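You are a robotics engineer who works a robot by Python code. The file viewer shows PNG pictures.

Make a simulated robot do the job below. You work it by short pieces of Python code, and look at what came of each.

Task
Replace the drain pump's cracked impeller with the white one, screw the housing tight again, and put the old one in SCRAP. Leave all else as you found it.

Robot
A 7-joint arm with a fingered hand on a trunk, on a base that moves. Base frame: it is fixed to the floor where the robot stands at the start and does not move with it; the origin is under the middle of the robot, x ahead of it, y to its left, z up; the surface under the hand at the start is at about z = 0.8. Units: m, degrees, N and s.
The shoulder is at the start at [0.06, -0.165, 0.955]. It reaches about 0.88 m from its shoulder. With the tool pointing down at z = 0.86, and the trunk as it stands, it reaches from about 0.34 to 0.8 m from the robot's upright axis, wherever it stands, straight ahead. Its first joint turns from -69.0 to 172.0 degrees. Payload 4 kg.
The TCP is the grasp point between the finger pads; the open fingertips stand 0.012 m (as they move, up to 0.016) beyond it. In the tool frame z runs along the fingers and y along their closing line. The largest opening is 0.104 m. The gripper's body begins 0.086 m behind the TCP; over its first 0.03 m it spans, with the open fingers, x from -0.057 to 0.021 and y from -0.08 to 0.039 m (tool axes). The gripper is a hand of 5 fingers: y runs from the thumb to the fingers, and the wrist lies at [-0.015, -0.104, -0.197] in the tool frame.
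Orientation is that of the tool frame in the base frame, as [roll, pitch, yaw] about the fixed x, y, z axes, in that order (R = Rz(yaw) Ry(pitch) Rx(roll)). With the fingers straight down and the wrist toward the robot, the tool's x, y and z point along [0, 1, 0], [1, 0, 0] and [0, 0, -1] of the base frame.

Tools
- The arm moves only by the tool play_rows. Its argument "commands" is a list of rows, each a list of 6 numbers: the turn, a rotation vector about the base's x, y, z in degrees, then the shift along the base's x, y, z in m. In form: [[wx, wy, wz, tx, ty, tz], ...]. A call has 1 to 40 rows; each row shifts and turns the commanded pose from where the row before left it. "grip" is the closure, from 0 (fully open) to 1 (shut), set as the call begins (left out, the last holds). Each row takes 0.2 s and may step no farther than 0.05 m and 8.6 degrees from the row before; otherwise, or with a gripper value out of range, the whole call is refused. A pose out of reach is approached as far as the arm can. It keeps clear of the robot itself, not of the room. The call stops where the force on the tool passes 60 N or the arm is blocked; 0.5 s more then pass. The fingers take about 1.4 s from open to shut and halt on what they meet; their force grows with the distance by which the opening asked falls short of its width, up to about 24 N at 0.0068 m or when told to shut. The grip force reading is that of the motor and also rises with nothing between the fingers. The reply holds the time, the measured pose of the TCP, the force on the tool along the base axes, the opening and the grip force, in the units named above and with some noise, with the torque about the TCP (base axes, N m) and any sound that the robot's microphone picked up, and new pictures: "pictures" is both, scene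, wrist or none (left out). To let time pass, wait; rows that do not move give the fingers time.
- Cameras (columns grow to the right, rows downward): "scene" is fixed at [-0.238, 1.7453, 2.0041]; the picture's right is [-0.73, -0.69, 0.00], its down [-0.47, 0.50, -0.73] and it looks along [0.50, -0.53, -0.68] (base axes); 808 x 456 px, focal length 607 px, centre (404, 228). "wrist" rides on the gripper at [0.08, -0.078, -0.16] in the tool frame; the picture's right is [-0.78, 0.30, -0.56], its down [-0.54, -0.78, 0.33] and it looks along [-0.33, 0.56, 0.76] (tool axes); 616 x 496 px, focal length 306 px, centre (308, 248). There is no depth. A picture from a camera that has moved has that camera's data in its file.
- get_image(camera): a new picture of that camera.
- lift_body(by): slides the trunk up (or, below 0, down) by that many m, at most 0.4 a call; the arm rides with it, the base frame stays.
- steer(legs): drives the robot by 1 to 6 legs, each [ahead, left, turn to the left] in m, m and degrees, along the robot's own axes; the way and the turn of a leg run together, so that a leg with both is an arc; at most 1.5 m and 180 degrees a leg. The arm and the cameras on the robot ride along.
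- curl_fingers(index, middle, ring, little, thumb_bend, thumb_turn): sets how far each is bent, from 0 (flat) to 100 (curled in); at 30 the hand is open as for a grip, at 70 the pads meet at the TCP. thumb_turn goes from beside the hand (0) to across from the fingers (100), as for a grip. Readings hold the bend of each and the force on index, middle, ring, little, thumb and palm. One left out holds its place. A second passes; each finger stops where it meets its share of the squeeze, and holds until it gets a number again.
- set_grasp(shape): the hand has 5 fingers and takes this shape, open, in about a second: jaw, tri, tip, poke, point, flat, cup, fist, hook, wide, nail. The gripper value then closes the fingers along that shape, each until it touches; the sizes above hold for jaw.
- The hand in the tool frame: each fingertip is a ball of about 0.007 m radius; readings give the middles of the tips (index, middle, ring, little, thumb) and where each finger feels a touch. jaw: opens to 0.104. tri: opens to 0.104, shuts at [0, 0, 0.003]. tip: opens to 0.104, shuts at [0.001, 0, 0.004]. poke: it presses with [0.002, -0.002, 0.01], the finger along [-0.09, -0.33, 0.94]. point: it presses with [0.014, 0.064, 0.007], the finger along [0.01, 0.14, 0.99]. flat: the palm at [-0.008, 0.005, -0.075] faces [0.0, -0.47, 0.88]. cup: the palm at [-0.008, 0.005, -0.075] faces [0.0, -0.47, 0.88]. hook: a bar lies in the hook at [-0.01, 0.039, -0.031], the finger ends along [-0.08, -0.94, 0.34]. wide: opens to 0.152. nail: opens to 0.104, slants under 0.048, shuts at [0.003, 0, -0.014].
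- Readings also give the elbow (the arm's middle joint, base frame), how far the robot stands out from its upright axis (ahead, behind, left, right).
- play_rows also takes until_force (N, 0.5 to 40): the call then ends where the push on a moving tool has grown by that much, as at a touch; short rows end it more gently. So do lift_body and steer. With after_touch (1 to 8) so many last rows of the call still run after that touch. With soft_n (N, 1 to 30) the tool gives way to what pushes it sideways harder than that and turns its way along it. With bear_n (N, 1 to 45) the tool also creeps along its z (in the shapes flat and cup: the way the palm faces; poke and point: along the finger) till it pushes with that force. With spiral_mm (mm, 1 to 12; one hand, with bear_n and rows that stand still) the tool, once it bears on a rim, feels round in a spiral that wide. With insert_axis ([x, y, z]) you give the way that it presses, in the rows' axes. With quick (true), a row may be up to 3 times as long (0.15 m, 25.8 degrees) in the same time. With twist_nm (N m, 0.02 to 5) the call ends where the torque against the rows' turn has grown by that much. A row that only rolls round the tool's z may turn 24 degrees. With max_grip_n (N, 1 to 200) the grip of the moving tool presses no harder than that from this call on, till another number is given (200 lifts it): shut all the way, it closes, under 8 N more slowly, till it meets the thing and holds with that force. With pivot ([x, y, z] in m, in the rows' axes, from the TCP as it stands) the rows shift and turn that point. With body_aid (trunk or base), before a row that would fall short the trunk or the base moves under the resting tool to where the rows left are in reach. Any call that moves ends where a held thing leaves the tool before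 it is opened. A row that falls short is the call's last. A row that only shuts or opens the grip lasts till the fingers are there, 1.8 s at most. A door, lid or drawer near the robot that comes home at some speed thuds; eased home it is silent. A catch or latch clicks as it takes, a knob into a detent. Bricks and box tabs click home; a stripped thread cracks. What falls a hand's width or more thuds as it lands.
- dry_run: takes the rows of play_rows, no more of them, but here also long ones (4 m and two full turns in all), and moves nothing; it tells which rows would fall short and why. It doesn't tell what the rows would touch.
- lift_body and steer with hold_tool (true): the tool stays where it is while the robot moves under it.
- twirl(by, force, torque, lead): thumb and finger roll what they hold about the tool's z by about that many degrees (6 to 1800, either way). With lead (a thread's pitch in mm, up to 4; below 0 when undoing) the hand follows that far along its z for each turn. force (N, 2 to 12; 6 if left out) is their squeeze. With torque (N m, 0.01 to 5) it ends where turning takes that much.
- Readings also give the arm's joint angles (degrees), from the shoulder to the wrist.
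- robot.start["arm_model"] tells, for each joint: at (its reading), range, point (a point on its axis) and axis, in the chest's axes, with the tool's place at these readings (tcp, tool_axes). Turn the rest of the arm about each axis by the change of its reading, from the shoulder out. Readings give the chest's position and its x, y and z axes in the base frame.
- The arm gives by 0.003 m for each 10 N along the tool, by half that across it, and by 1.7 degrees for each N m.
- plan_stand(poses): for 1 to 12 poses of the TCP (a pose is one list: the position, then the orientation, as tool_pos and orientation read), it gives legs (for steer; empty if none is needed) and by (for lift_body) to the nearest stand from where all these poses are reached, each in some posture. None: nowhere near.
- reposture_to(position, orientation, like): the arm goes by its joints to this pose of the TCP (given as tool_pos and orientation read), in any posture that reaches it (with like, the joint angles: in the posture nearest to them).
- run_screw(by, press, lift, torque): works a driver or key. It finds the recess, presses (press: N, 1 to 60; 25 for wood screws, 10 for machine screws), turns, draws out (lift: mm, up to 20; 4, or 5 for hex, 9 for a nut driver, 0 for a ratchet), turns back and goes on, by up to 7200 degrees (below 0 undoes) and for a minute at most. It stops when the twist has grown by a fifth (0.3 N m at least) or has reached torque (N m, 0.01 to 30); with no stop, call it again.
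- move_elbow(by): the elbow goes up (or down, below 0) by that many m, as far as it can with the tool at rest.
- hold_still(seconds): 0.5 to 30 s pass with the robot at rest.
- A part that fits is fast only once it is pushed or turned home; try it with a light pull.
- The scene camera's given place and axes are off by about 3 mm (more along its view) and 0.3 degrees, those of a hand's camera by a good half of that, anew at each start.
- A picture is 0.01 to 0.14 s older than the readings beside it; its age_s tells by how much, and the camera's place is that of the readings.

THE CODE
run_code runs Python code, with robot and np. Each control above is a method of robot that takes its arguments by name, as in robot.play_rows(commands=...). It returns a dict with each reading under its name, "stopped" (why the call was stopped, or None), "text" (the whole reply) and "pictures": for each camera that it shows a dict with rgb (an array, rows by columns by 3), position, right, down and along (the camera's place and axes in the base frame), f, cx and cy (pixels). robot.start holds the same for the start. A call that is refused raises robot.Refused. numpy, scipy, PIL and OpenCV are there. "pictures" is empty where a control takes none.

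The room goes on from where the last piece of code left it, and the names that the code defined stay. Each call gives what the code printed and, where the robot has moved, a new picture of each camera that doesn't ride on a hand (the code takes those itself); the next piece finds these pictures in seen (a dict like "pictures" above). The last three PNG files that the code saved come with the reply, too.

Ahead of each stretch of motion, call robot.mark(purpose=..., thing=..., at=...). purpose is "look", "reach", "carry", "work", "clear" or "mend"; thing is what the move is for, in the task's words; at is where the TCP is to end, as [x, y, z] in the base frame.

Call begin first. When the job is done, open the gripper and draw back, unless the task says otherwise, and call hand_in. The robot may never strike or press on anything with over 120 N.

Request:
begin()

```text
The code runs in /workdir/runs/start0.
time_s: 0.0
tool_pos: [0.5215, -0.0078, 1.0958]
orientation: [-179.9, -0.2, 90.0]
contact_force: [-0.2, 0.6, 0.7]
torque: [-0.01, 0.02, -0.04]
grip_width: 0.1035
grasp_force: 0.0
shape: jaw
bend: [30.0, 30.0, 30.0, 30.0, 30.0, 97.0]
finger forces: [0.1, 0.0, 0.0, 0.1, 0.1, 0.0]
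fingertips: [[0.0059, 0.0587, 0.0032], [-0.011, 0.0586, 0.0044], [-0.0275, 0.0592, 0.0007], [-0.0429, 0.0567, -0.0193], [0.0002, -0.0594, 0.0015]]
joint angles: [117.2, 21.7, -65.5, 85.7, -101.4, 109.8, -119.9]
elbow: [0.3443, -0.2712, 1.1086]
trunk travel left (down, up): [-0.45, 0.46]
robot x, y, heading: [0.0038, -0.0023, 0.2]
stands out: [0.598, 0.24, 0.24, 0.353]
chest position: [0.0032, -0.0012, 0.9553]
chest axes: [[1.0, 0.0, -0.0027], [0.0, 1.0, 0.0016], [0.0027, -0.0016, 1.0]]
at 0 s; pictures: scene
```

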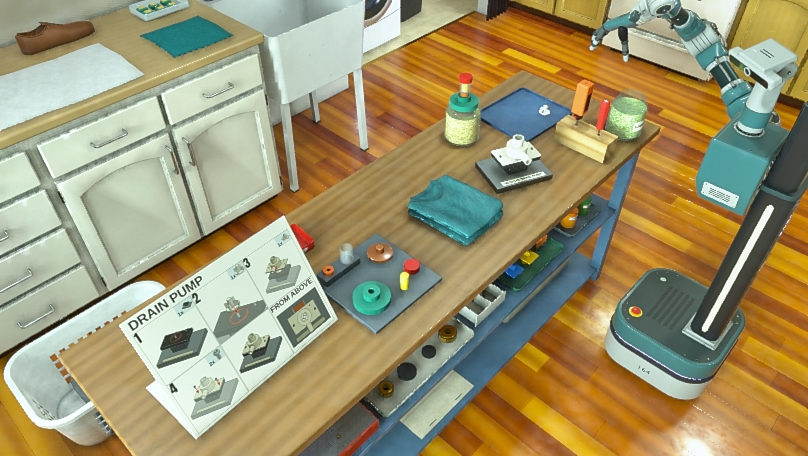

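```python
from PIL import Image
import cv2
print(robot.start.keys())
print(robot.start['text'])
print(robot.start['arm_model'])
s=robot.get_image(camera='scene'); w=robot.get_image(camera='wrist')
print(s.keys(), s['text'])
S=s['pictures']['scene']; W=w['pictures']['wrist']
print({k:v for k,v in S.items() if k!='rgb'}); print({k:v for k,v in W.items() if k!='rgb'})
def crop(P,box,k,name):
    im=Image.fromarray(P['rgb']).crop(box); im=im.resize((im.width*k,im.height*k),Image.LANCZOS); im.save(name)
crop(W,(0,0,616,496),2,'w.png')
crop(S,(110,200,350,445),4,'a.png')
crop(S,(430,60,670,210),5,'b.png')
```

```text
dict_keys(['stopped', 'text', 'time_s', 'tool_pos', 'orientation', 'contact_force', 'torque', 'grip_width', 'grasp_force', 'shape', 'bend', 'finger forces', 'fingertips', 'joint angles', 'elbow', 'trunk travel left (down, up)', 'robot x, y, heading', 'stands out', 'chest position', 'chest axes', 'pictures', 'arm_model'])
time_s: 0.0
tool_pos: [0.5215, -0.0078, 1.0958]
orientation: [-179.9, -0.2, 90.0]
contact_force: [-0.2, 0.6, 0.7]
torque: [-0.01, 0.02, -0.04]
grip_width: 0.1035
grasp_force: 0.0
shape: jaw
bend: [30.0, 30.0, 30.0, 30.0, 30.0, 97.0]
finger forces: [0.1, 0.0, 0.0, 0.1, 0.1, 0.0]
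fingertips: [[0.0059, 0.0587, 0.0032], [-0.011, 0.0586, 0.0044], [-0.0275, 0.0592, 0.0007], [-0.0429, 0.0567, -0.0193], [0.0002, -0.0594, 0.0015]]
joint angles: [117.2, 21.7, -65.5, 85.7, -101.4, 109.8, -119.9]
elbow: [0.3443, -0.2712, 1.1086]
trunk travel left (down, up): [-0.45, 0.46]
robot x, y, heading: [0.0038, -0.0023, 0.2]
stands out: [0.598, 0.24, 0.24, 0.353]
chest position: [0.0032, -0.0012, 0.9553]
chest axes: [[1.0, 0.0, -0.0027], [0.0, 1.0, 0.0016], [0.0027, -0.0016, 1.0]]
{'at': [117.15, 21.66, -65.45, 85.74, -101.42, 109.8, -119.95], 'range': [[-66.0, 170.0], [-23.0, 147.0], [-147.0, 147.0], [2.0, 144.0], [-164.0, 164.0], [-115.0, 115.0], [-172.0, 172.0]], 'point': [[0.0575, -0.0935, 0.0002], [0.0575, -0.1635, 0.0003], [0.1417, -0.2011, 0.0439], [0.3404, -0.2718, 0.1559], [0.374, -0.1968, 0.2202], [0.4107, -0.0192, 0.3403], [0.444, -0.0193, 0.2966]], 'axis': [[0.0, -1.0, 0.0016], [0.4587, -0.0014, -0.8886], [0.8258, -0.3685, 0.4269], [-0.5536, -0.3849, 0.7385], [0.1689, 0.8165, 0.5521], [-0.6898, 0.498, -0.5255], [0.6052, -0.0017, -0.796]], 'slides': [False, False, False, False, False, False, False], 'tcp': [0.516, -0.0046, 0.1435], 'tool_axes': [[-0.0001, 1.0, -0.0022], [1.0, 0.0001, 0.0043], [0.0043, -0.0022, -1.0]]}
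dict_keys(['stopped', 'text', 'taken', 'pictures']) taken
{'position': array([-0.238 ,  1.7453,  2.0041]), 'right': array([-0.7266, -0.687 ,  0.    ]), 'down': array([-0.4691,  0.4962, -0.7305]), 'along': array([ 0.5019, -0.5308, -0.6829]), 'f': 606.8, 'cx': 404.0, 'cy': 228.0, 'age_s': 0.099}
{'position': array([0.4444, 0.072 , 1.2557]), 'right': array([ 0.2959, -0.7757,  0.5574]), 'down': array([-0.7771, -0.5348, -0.3318]), 'along': array([ 0.5555, -0.335 , -0.761 ]), 'f': 305.6, 'cx': 308.0, 'cy': 248.0, 'age_s': 0.114}
at 0 s; pictures: w.png, a.png, b.png
```

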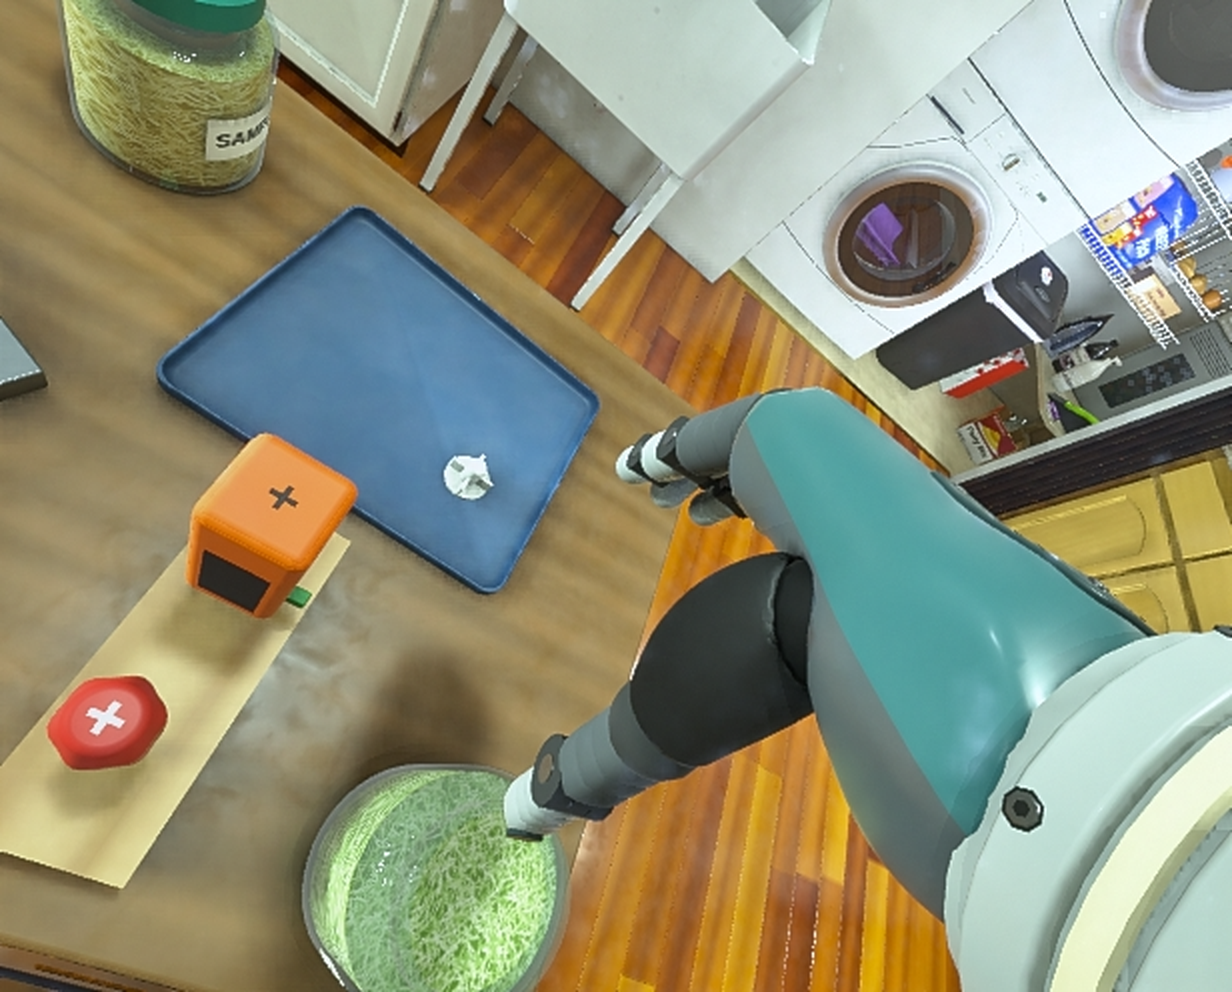

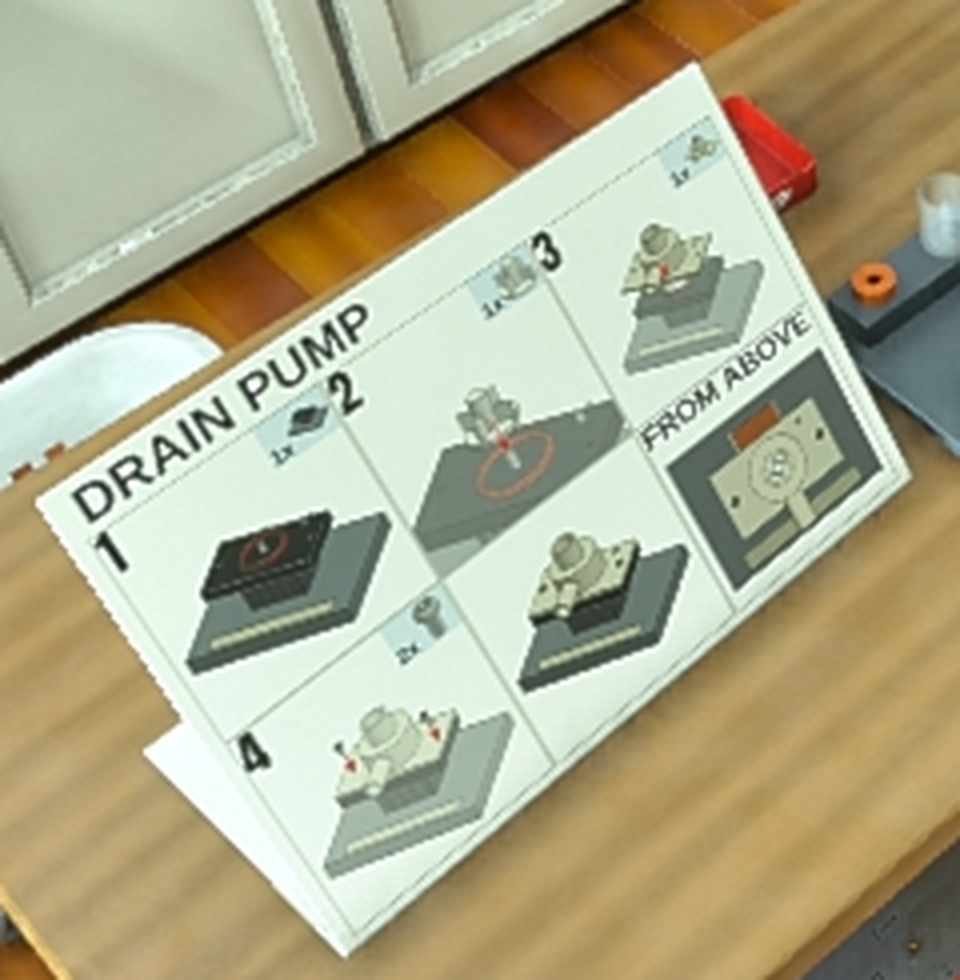

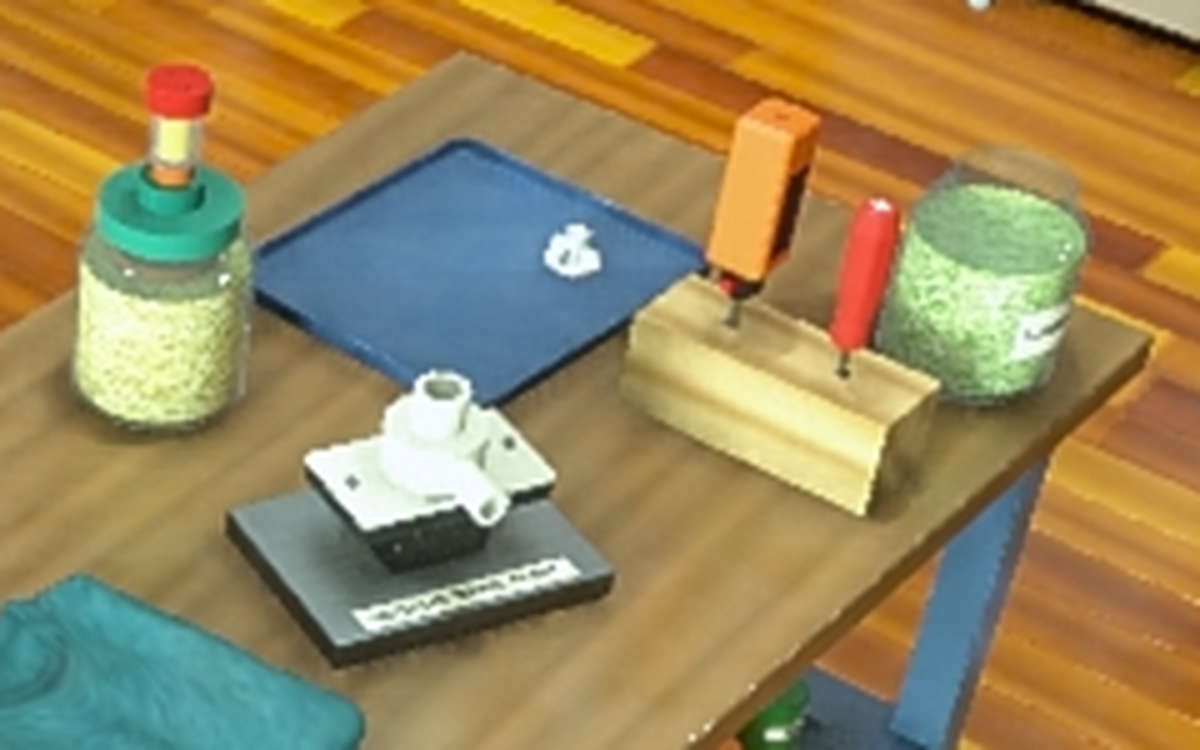

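```python
def avg(cam,n=8):
    L=[robot.get_image(camera=cam)['pictures'][cam] for i in range(n)]
    P=dict(L[-1]); P['rgb']=np.clip(np.mean([l['rgb'].astype(float) for l in L],0)+.5,0,255).astype(np.uint8)
    for k in ['position','right','down','along']: P[k]=np.mean([l[k] for l in L],0)
    return P
S0=avg('scene',12); W0=avg('wrist',8)
def ray(P,u,v):
    d=P['along']+P['right']*(u-P['cx'])/P['f']+P['down']*(v-P['cy'])/P['f']; return d/np.linalg.norm(d)
def onz(P,u,v,z):
    d=ray(P,u,v); return P['position']+d*(z-P['position'][2])/d[2]
def proj(P,X):
    d=np.asarray(X,float)-P['position']; z=d@P['along']
    return np.stack([P['cx']+P['f']*(d@P['right'])/z,P['cy']+P['f']*(d@P['down'])/z],-1)
def tri(obs):
    A=np.zeros((3,3));b=np.zeros(3)
    for P,u,v in obs:
        d=ray(P,u,v);M=np.eye(3)-np.outer(d,d);A+=M;b+=M@P['position']
    X=np.linalg.solve(A,b)
    return X,[np.round(proj(P,X)-[u,v],1) for P,u,v in obs]
src=np.float32([[119,324],[284,215.5],[338,319],[196.5,439]]); dst=np.float32([[0,0],[1300,0],[1300,950],[0,950]])
H=cv2.getPerspectiveTransform(src,dst)
Image.fromarray(cv2.warpPerspective(S0['rgb'],H,(1300,950),flags=cv2.INTER_CUBIC)).save('a.png')
crop(S0,(270,205,460,345),6,'b.png')
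crop(S0,(468,120,560,200),12,'c.png')
np.set_printoptions(precision=4,suppress=True)
print('imp',tri([(S0,430+572/5,60+255/5),(W0,469/2,478/2)]))
print('orange top',tri([(S0,430+780/5,60+115/5),(W0,283/2,497/2)]))
print('red top',tri([(S0,430+880/5,60+206/5),(W0,106/2,717/2)]))
print('tray corner',tri([(S0,430+462/5,60+140/5),(W0,598/2,405/2)]))
print('tray corner',tri([(S0,430+487/5,60+405/5),(W0,158/2,375/2)]))
print('block corner',tri([(S0,430+940/5,60+385/5),(W0,122/2,886/2)]))
for p in [(299,240),(660,127),(523,71),(515,178),(60,355)]: print(p,onz(S0,*p,0.8))
```

```text
imp (array([0.7032, 0.0041, 0.8027]), [array([-0.2, -0.1]), array([-0.2,  0.4])])
orange top (array([0.5295, 0.0908, 1.0212]), [array([-0.4, -0.2]), array([-0.8,  1.8])])
red top (array([0.4483, 0.0949, 0.99  ]), [array([-0.5, -0.1]), array([-0.8,  2.7])])
tray corner (array([ 0.8543, -0.0719,  0.8049]), [array([-0.1, -0. ]), array([-0.1,  0.1])])
tray corner (array([0.6363, 0.2121, 0.8099]), [array([-0.7, -0.6]), array([-1.1,  2.2])])
block corner (array([0.3931, 0.0576, 0.8616]), [array([-0.6, -0. ]), array([-0.5,  2.3])])
(299, 240) [0.8297 1.051  0.8   ]
(660, 127) [ 0.3486 -0.1923  0.8   ]
(523, 71) [ 0.9341 -0.1902  0.8   ]
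(515, 178) [0.5502 0.3969 0.8   ]
(60, 355) [0.9371 1.6913 0.8   ]
at 0 s; pictures: a.png, b.png, c.png
```

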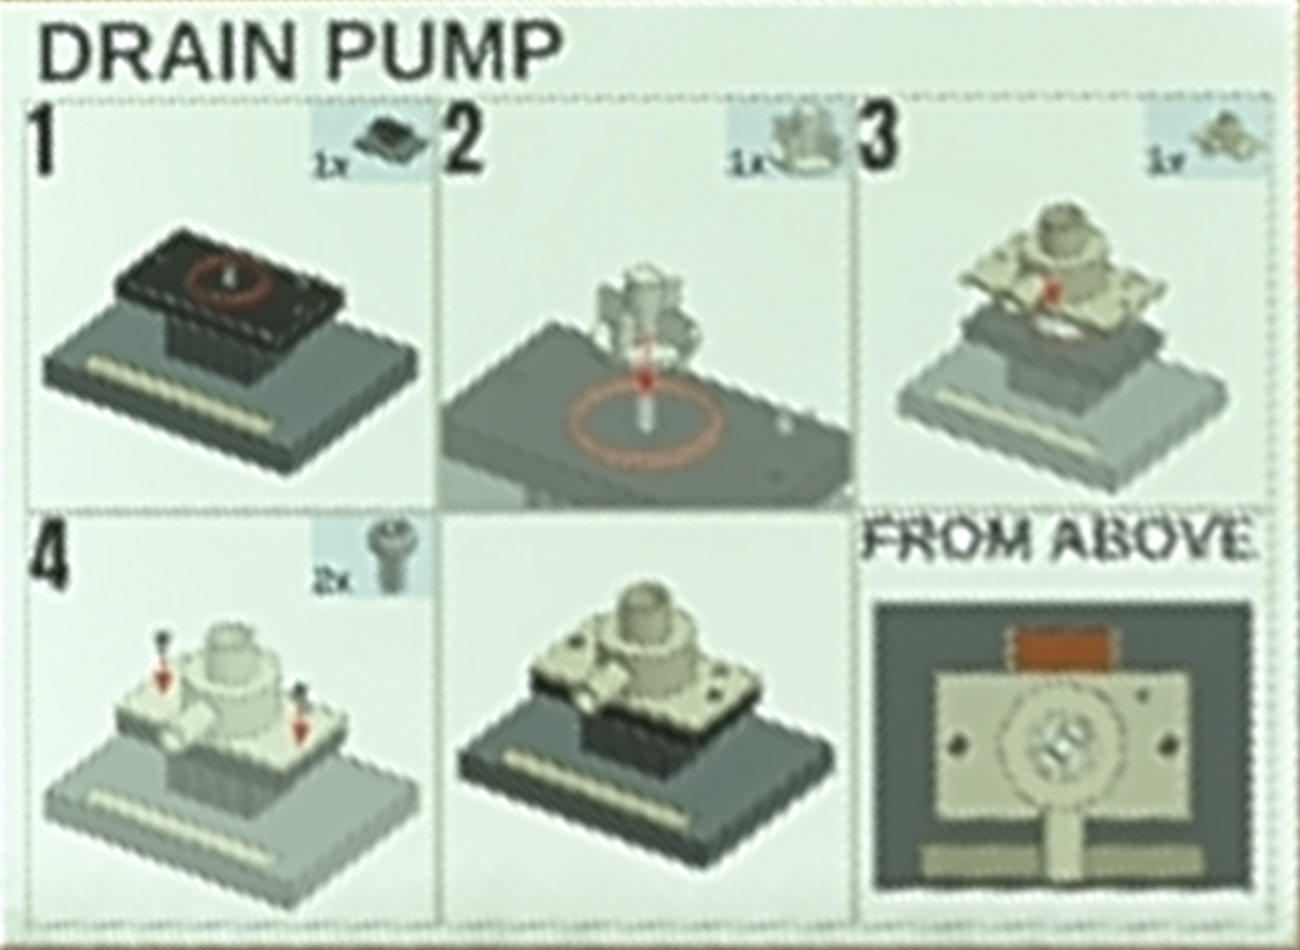

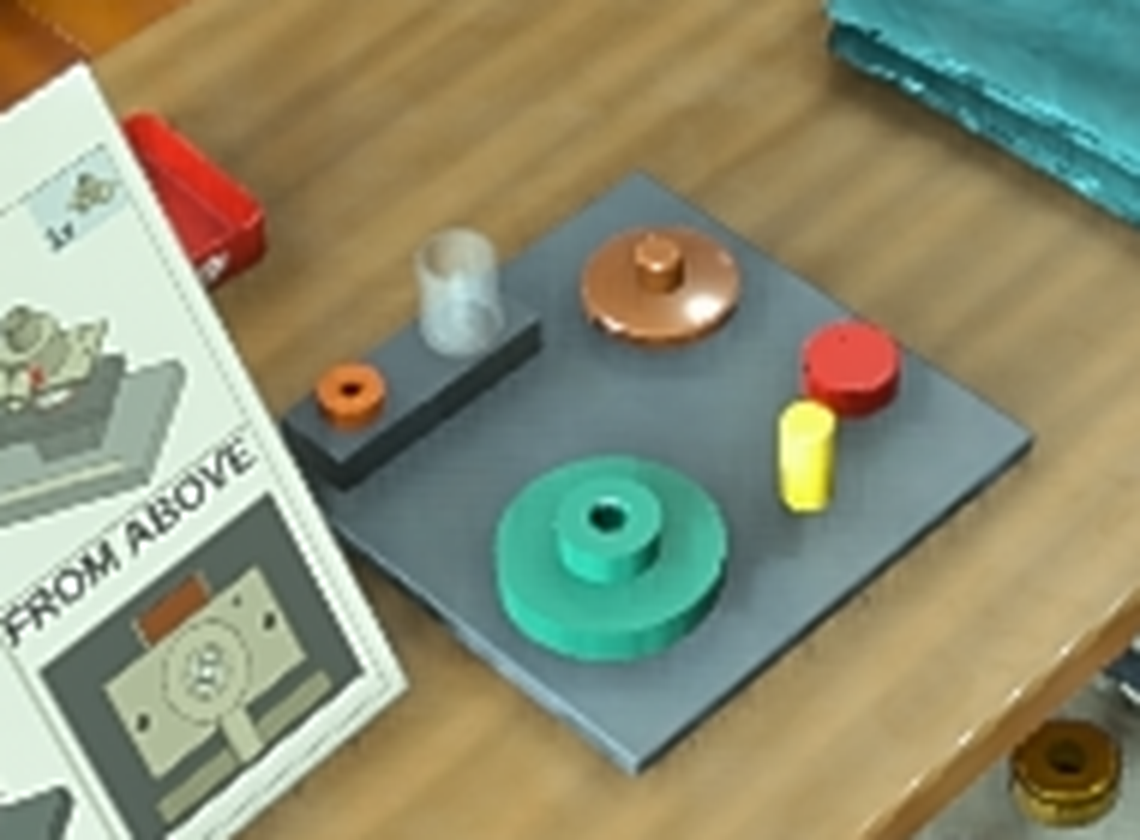

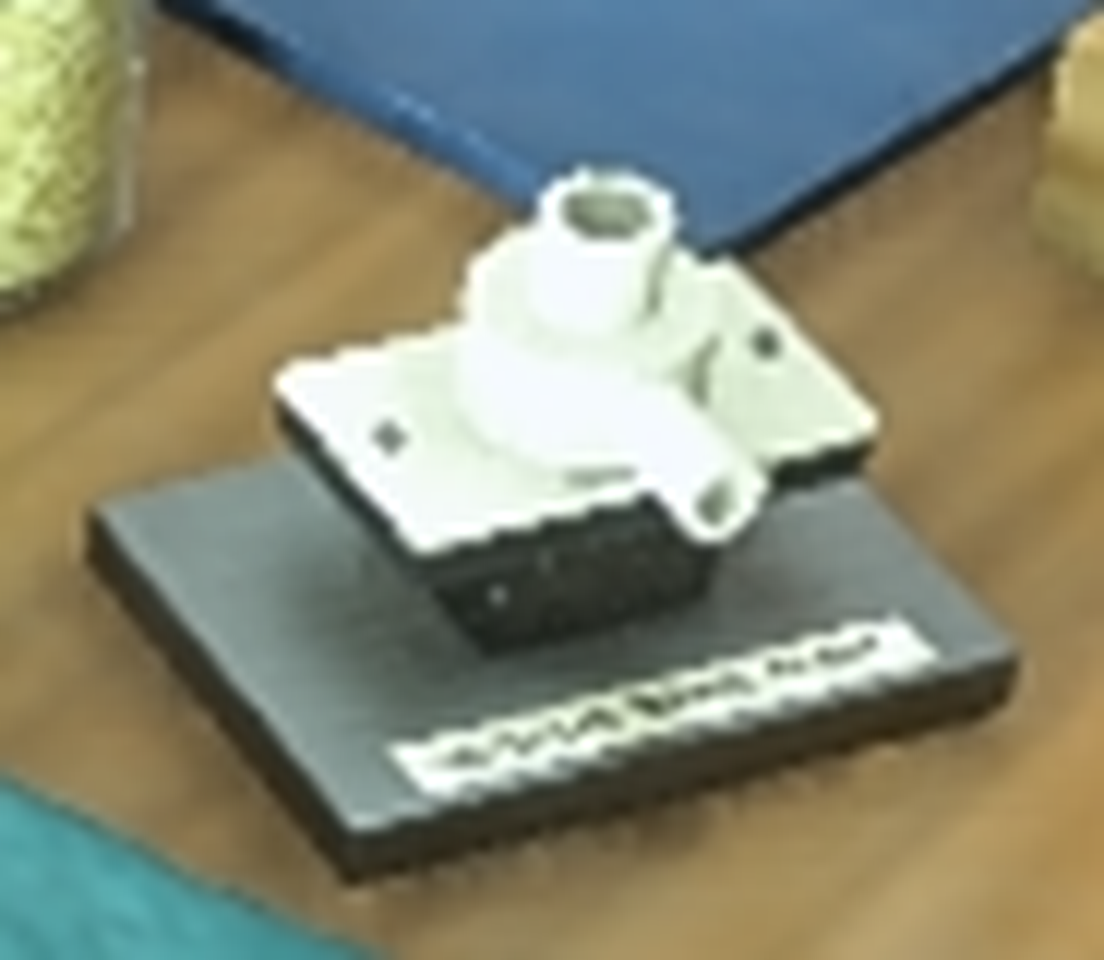

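```python
crop(W0,(70,200,200,330),8,'a.png')
crop(S0,(550,70,625,170),10,'b.png')
crop(W0,(210,215,260,265),16,'c.png')
def sp(x,y): return (468+x/12,120+y/12)
for z in [0.86,0.87]:
    print(z,[onz(S0,*sp(*p),z) for p in [(388,437),(766,343),(275,383),(425,555),(880,420)]])
print([onz(S0,*sp(*p),0.8) for p in [(85,555),(348,882),(1010,705)]])
print([onz(S0,*sp(*p),0.815) for p in [(88,512),(350,835),(1020,655)]])
print(robot.plan_stand(poses=[[0.53,0.09,1.0,180,0,90],[0.53,0.09,1.1,180,0,90],[0.56,0.42,1.06,180,0,90],[0.70,0.0,0.81,180,0,90],[0.56,0.38,0.88,180,0,90]])['text'])
```

```text
0.86 [array([0.6092, 0.4063, 0.86  ]), array([0.5612, 0.3028, 0.86  ]), array([0.6455, 0.4075, 0.86  ]), array([0.5715, 0.4409, 0.86  ]), array([0.5194, 0.3109, 0.86  ])]
0.87 [array([0.6018, 0.418 , 0.87  ]), array([0.5542, 0.3154, 0.87  ]), array([0.6378, 0.4192, 0.87  ]), array([0.5644, 0.4523, 0.87  ]), array([0.5127, 0.3235, 0.87  ])]
[array([0.6811, 0.4359, 0.8   ]), array([0.5453, 0.4981, 0.8   ]), array([0.462 , 0.3187, 0.8   ])]
[array([0.681 , 0.4367, 0.815 ]), array([0.5465, 0.4982, 0.815 ]), array([0.4632, 0.3167, 0.815 ])]
legs: [[0.075, 0.225, 0.0]]
by: 0.1
at 0 s; pictures: scene, a.png, b.png, c.png
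```

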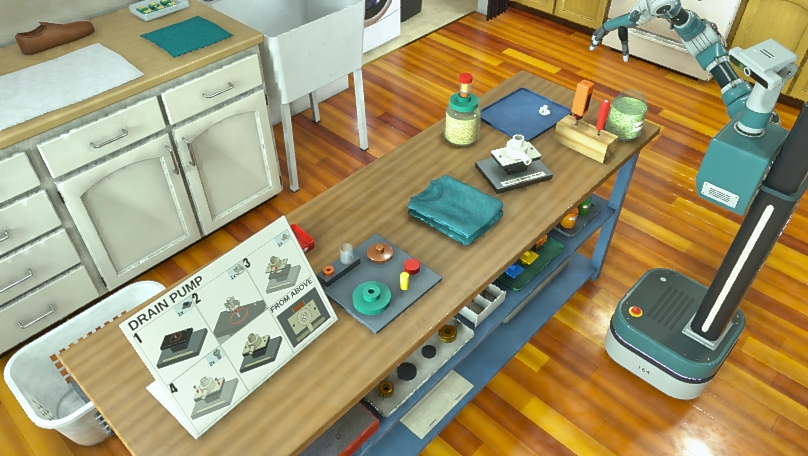

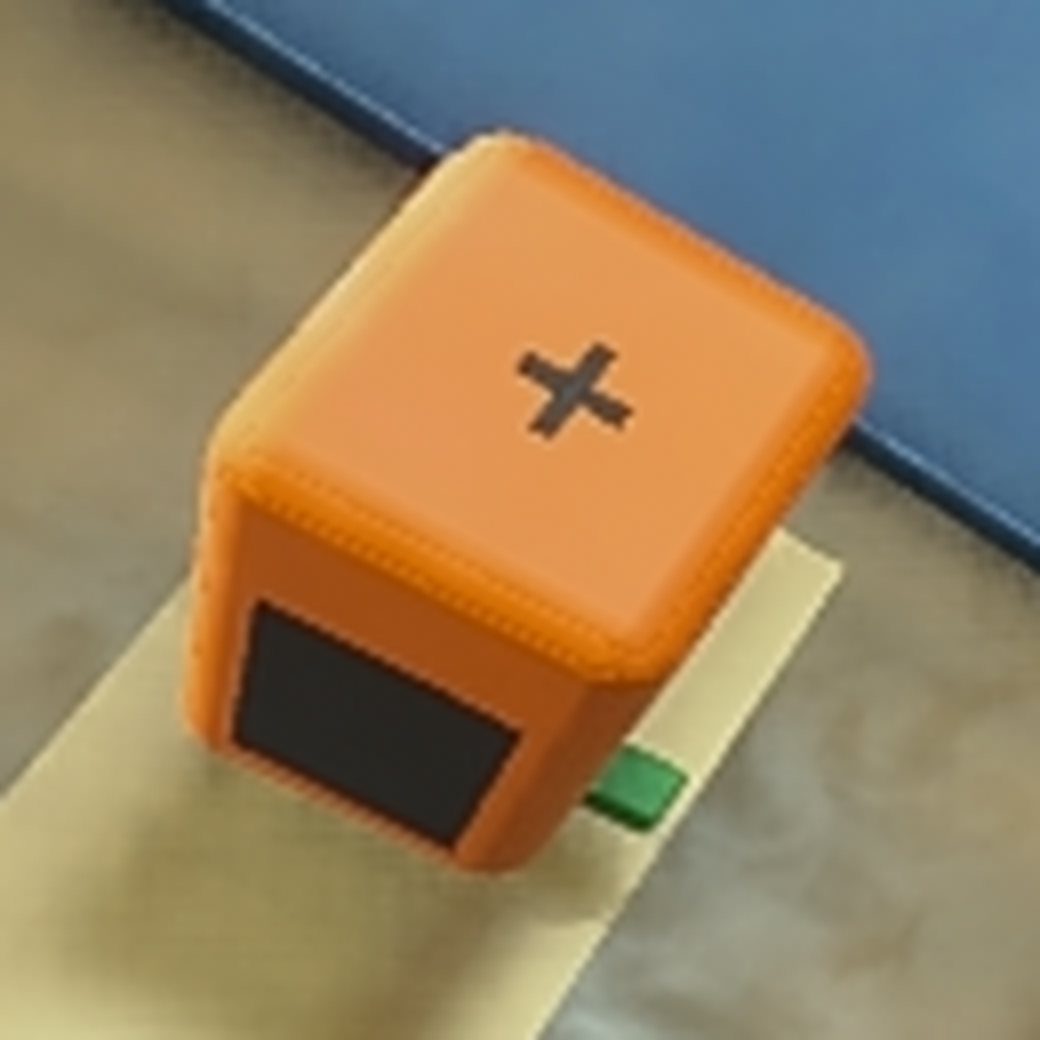

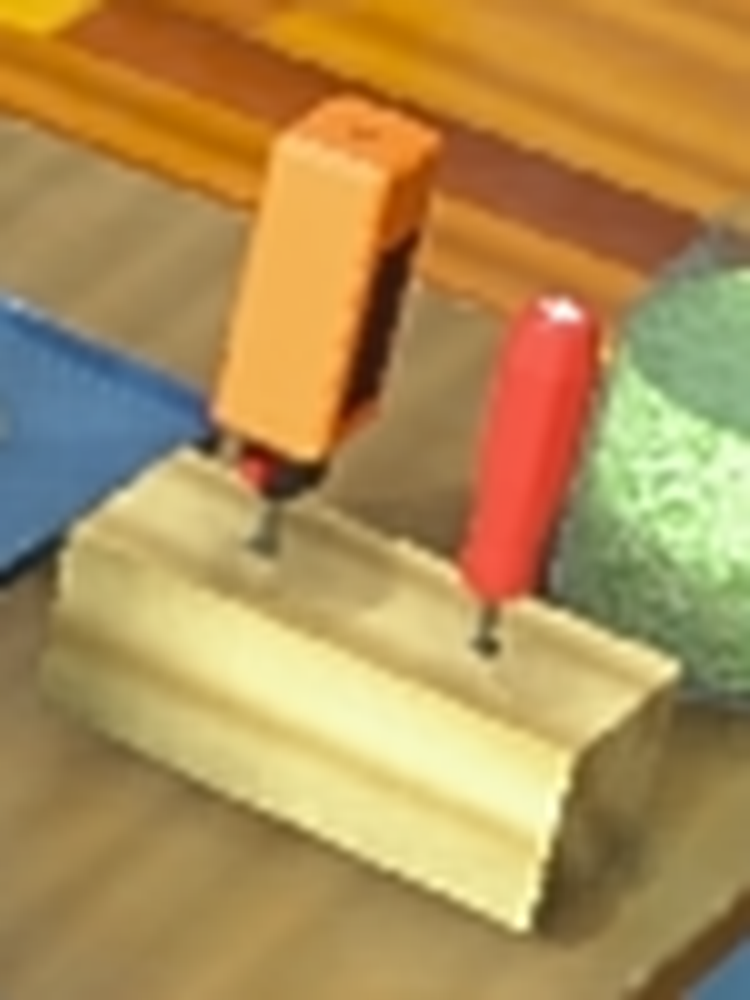

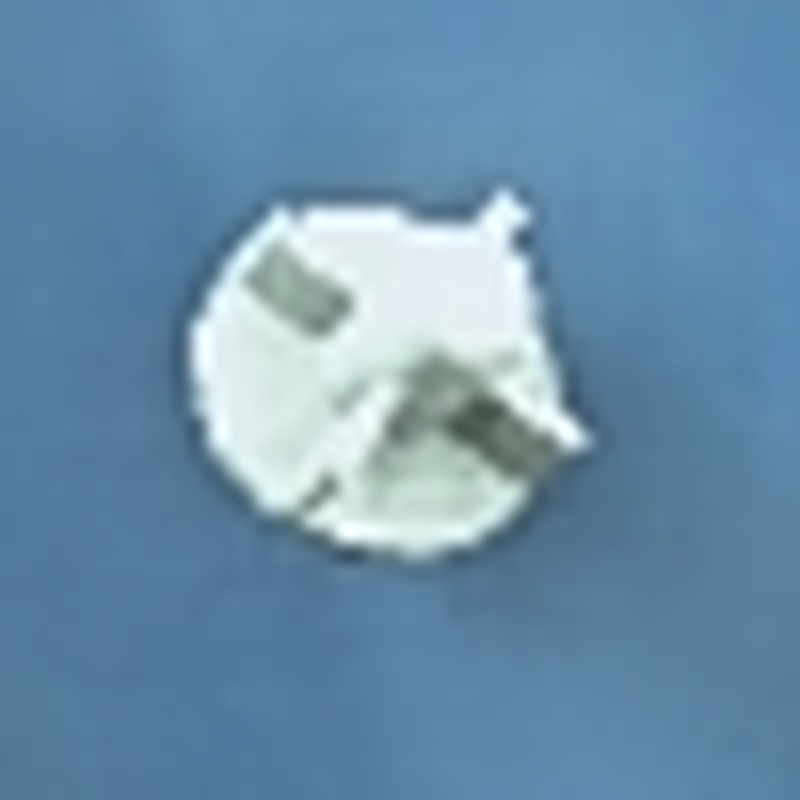

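```python
from scipy.spatial.transform import Rotation as Rot, Slerp
from scipy.optimize import least_squares
AM=robot.start['arm_model']
q0=np.array(AM['at']); rng=np.array(AM['range']); pts=np.array(AM['point']); axs=np.array(AM['axis'])
def fk(q):
    R=np.eye(3);t=np.zeros(3);el=None
    for i in range(7):
        Ri=Rot.from_rotvec(axs[i]/np.linalg.norm(axs[i])*np.radians(q[i]-q0[i])).as_matrix()
        ti=pts[i]-Ri@pts[i]
        t=R@ti+t;R=R@Ri
    return R@np.array(AM['tcp'])+t, R@np.array(AM['tool_axes']).T
def RPY(o): return Rot.from_euler('xyz',o,degrees=True)
def ik(p,R,qi=None,w=0.002):
    qi=q0 if qi is None else qi
    mid=rng.mean(1);half=(rng[:,1]-rng[:,0])/2
    def f(q):
        pp,RR=fk(q)
        return np.r_[(pp-p)*10,Rot.from_matrix(RR@R.T).as_rotvec()*3,0.03*((q-mid)/half)**4]
    s=least_squares(f,np.clip(qi,rng[:,0]+1,rng[:,1]-1),bounds=(rng[:,0],rng[:,1]))
    return s.x,np.linalg.norm(s.fun[:3])/10,np.min(np.minimum(s.x-rng[:,0],rng[:,1]-s.x))
poses=[([0.53,0.09,1.0],90),([0.53,0.09,1.1],90),([0.60,0.418,1.07],90),([0.554,0.315,1.07],90),([0.70,0.0,0.82],90),([0.58,0.366,0.89],90),([0.58,0.366,0.89],65),([0.58,0.366,0.89],155)]
for base in [(0.04,0.33),(0.04,0.42)]:
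  for h in [1.05,1.15,1.25]:
    out=[]
    for p,y in poses:
        q,e,m=ik(np.array(p)-[base[0],base[1],h],RPY([180,0,y]).as_matrix()); out.append((round(e*1000),round(m)))
    print(base,h,out)
```

```text
(0.04, 0.33) 1.05 [(0, 25), (0, 26), (0, 34), (0, 32), (0, 20), (0, 36), (0, 31), (14, 0)]
(0.04, 0.33) 1.15 [(0, 20), (0, 25), (0, 38), (0, 30), (0, 25), (0, 36), (0, 32), (9, 0)]
(0.04, 0.33) 1.25 [(0, 20), (0, 20), (0, 38), (0, 26), (0, 27), (0, 23), (0, 32), (5, 0)]
(0.04, 0.42) 1.05 [(0, 24), (0, 21), (0, 34), (0, 31), (0, 1), (0, 30), (0, 30), (30, 0)]
(0.04, 0.42) 1.15 [(0, 27), (0, 24), (0, 38), (0, 26), (0, 0), (0, 30), (0, 32), (21, 0)]
(0.04, 0.42) 1.25 [(0, 27), (0, 27), (0, 37), (0, 22), (5, 0), (0, 19), (0, 27), (13, 0)]
at 0 s; pictures: none, as the robot has not moved
```

```python
last=None
def show(r):
    global last
    last=r
    keys=['time_s','stopped','tool_pos','orientation','contact_force','torque','grip_width','grasp_force','finger forces','joint angles']
    print(' | '.join(f"{k}: {r.get(k)}" for k in keys))
    known=set(robot.start.keys())
    for l in r['text'].split('\n'):
        if l.split(':')[0] not in known: print('  >>',l)
    return r
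robot.mark(purpose='reach',thing='working stand before the drain pump',at=[0.56,0.32,1.096])
r=show(robot.steer(legs=[[0.04,0.33,0]]))
print(r['robot x, y, heading'])
W1=avg('wrist',8)
crop(W1,(0,0,616,496),2,'w.png')
u,v=proj(W1,[0.57,0.37,0.85]); u=int(u);v=int(v)
crop(W1,(u-90,v-90,u+90,v+90),6,'a.png'); print(u-90,v-90)
```

```text
time_s: 2.4 | stopped: None | tool_pos: [0.5619, 0.323, 1.0962] | orientation: [-179.9, -0.3, 90.0] | contact_force: [-1.1, -0.3, -0.4] | torque: [0.03, 0.01, 0.01] | grip_width: 0.1035 | grasp_force: 0.1 | finger forces: [0.1, 0.0, 0.1, 0.0, 0.0, 0.1] | joint angles: [117.1, 21.8, -65.4, 85.8, -101.3, 109.8, -119.9]
[0.0396, 0.3298, 0.1]
73 229
at 2 s; pictures: scene, w.png, a.png
```

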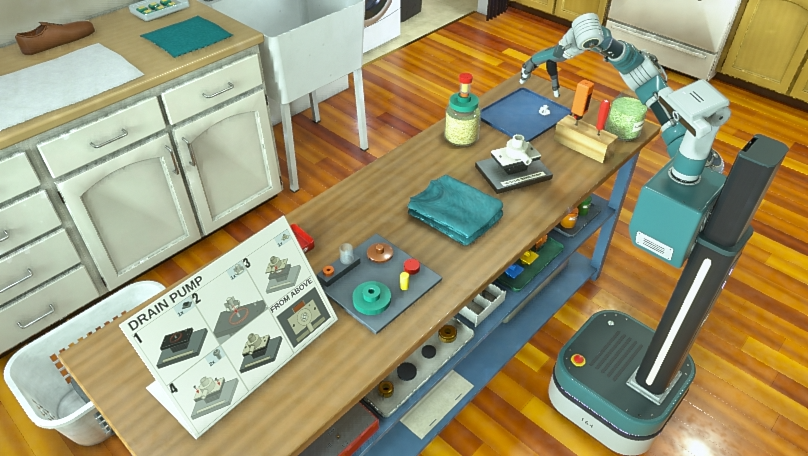

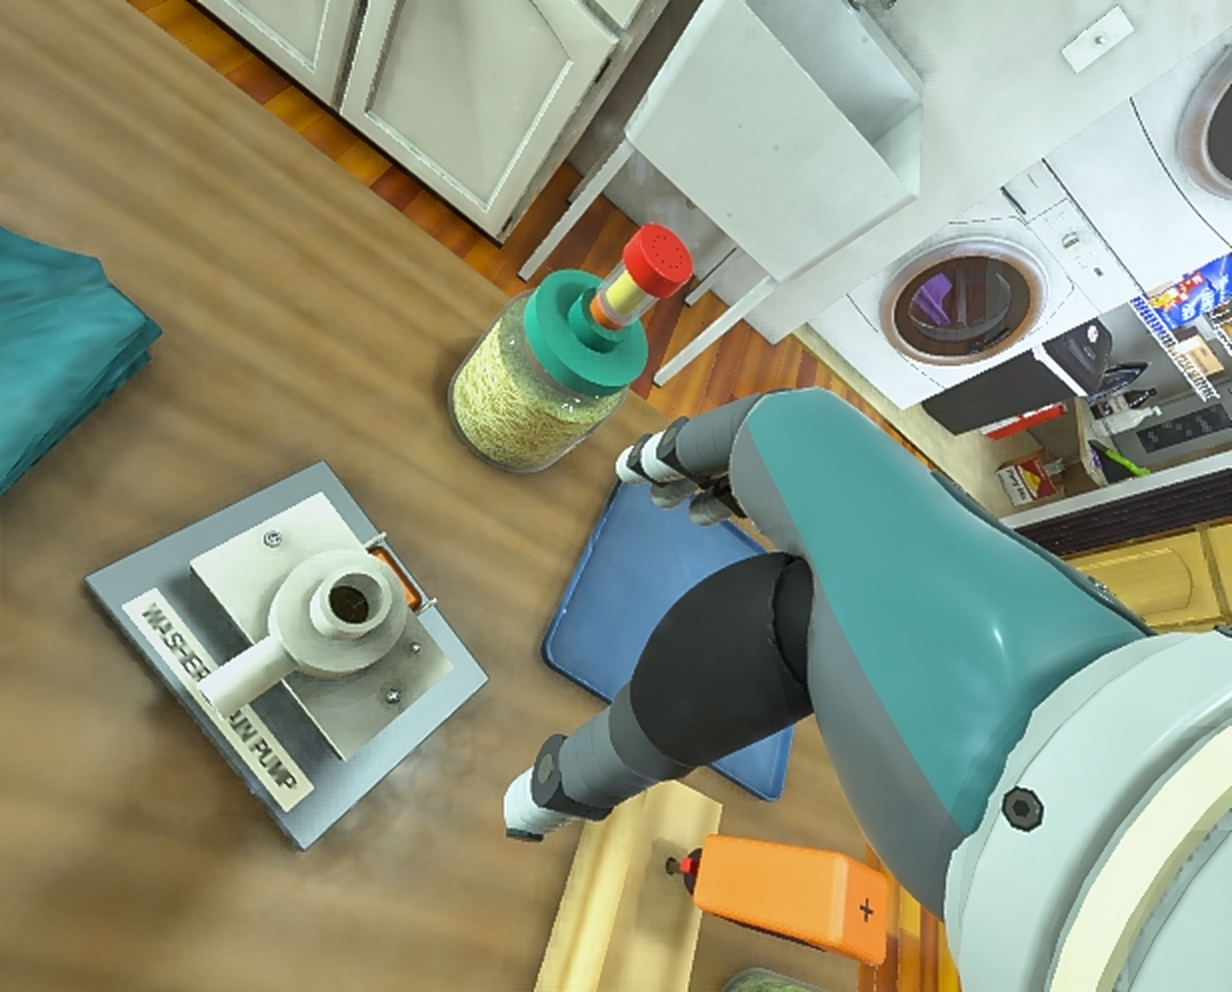

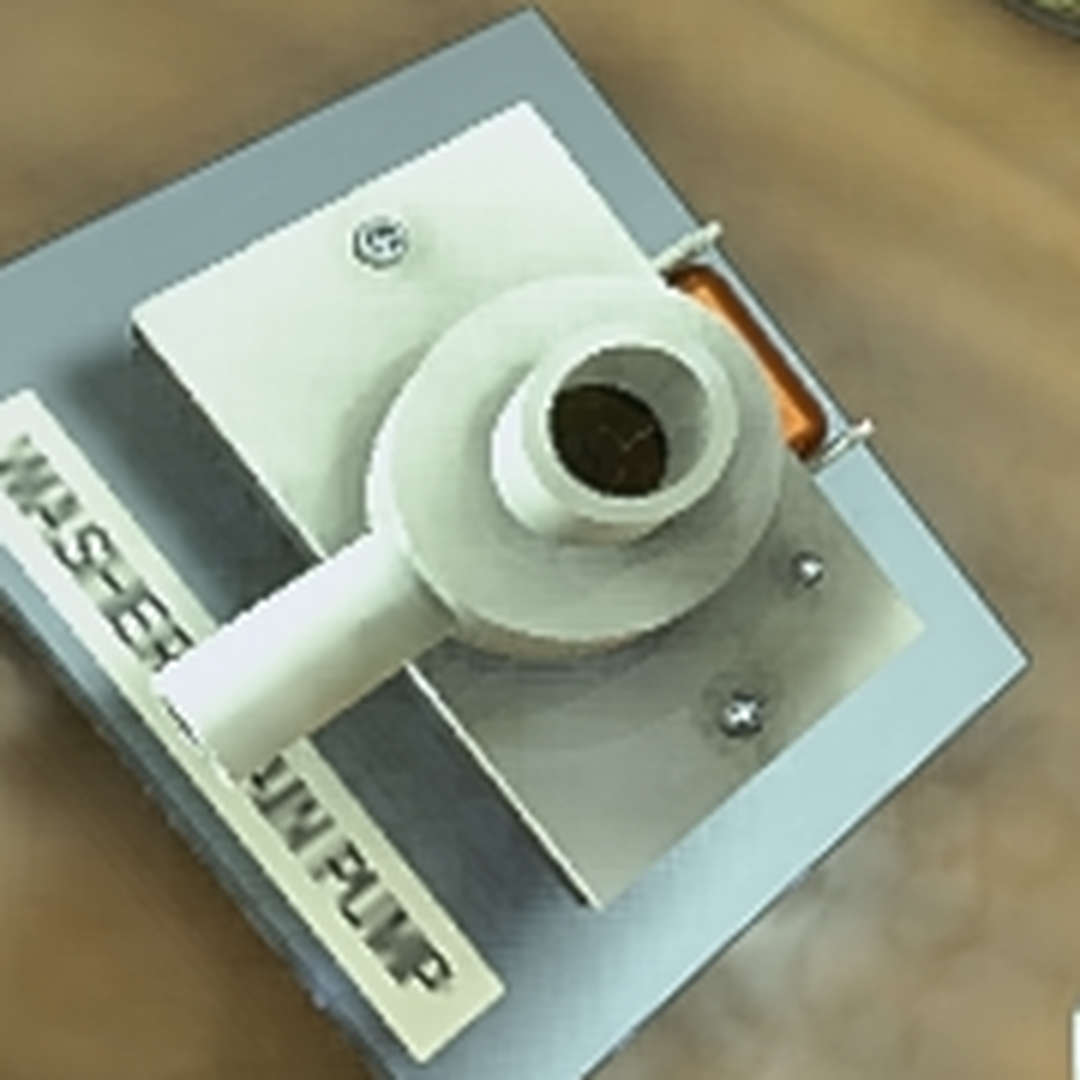

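```python
def wp(x,y): return (73+x/6,229+y/6)
for n,a,b in [('screwL',(388,437),(381,242)),('screwR',(766,343),(742,714)),('fl BL',(275,383),(527,100)),('fl FL',(425,555),(132,313)),('fl FR',(880,420),(600,908)),('inlet',(605,208),(630,425)),('base BL',(88,512),(532,7))]:
    print(n,tri([(S0,*sp(*a)),(W1,*wp(*b))]))
print('drv top',tri([(W0,70+575/8,200+390/8),(W1,867/2,909/2)]))
crop(W1,(320,400,460,496),8,'a.png')
crop(W1,(120,254,152,286),28,'b.png')
crop(W1,(180,314,222,366),20,'c.png')
```

```text
screwL (array([0.5986, 0.4251, 0.8761]), [array([-0.4, -0.2]), array([-0.3,  1. ])])
screwR (array([0.5513, 0.3227, 0.8755]), [array([-0.3, -0. ]), array([-0.1,  0.9])])
fl BL (array([0.6394, 0.4193, 0.8703]), [array([-0.4, -0.2]), array([-0.4,  1.2])])
fl FL (array([0.5679, 0.4511, 0.8688]), [array([-0.7, -0.3]), array([-0.6,  2.3])])
fl FR (array([0.5116, 0.3287, 0.8736]), [array([-0.5, -0. ]), array([-0. ,  1.5])])
inlet (array([0.5746, 0.374 , 0.9329]), [array([-0.1, -0. ]), array([-0.1,  0.4])])
base BL (array([0.6844, 0.4334, 0.8122]), [array([-0.3, -0.2]), array([-0.3,  0.7])])
drv top (array([0.5305, 0.0907, 1.0221]), [array([-0. ,  0.1]), array([ 0., -0.])])
at 2 s; pictures: a.png, b.png, c.png
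```

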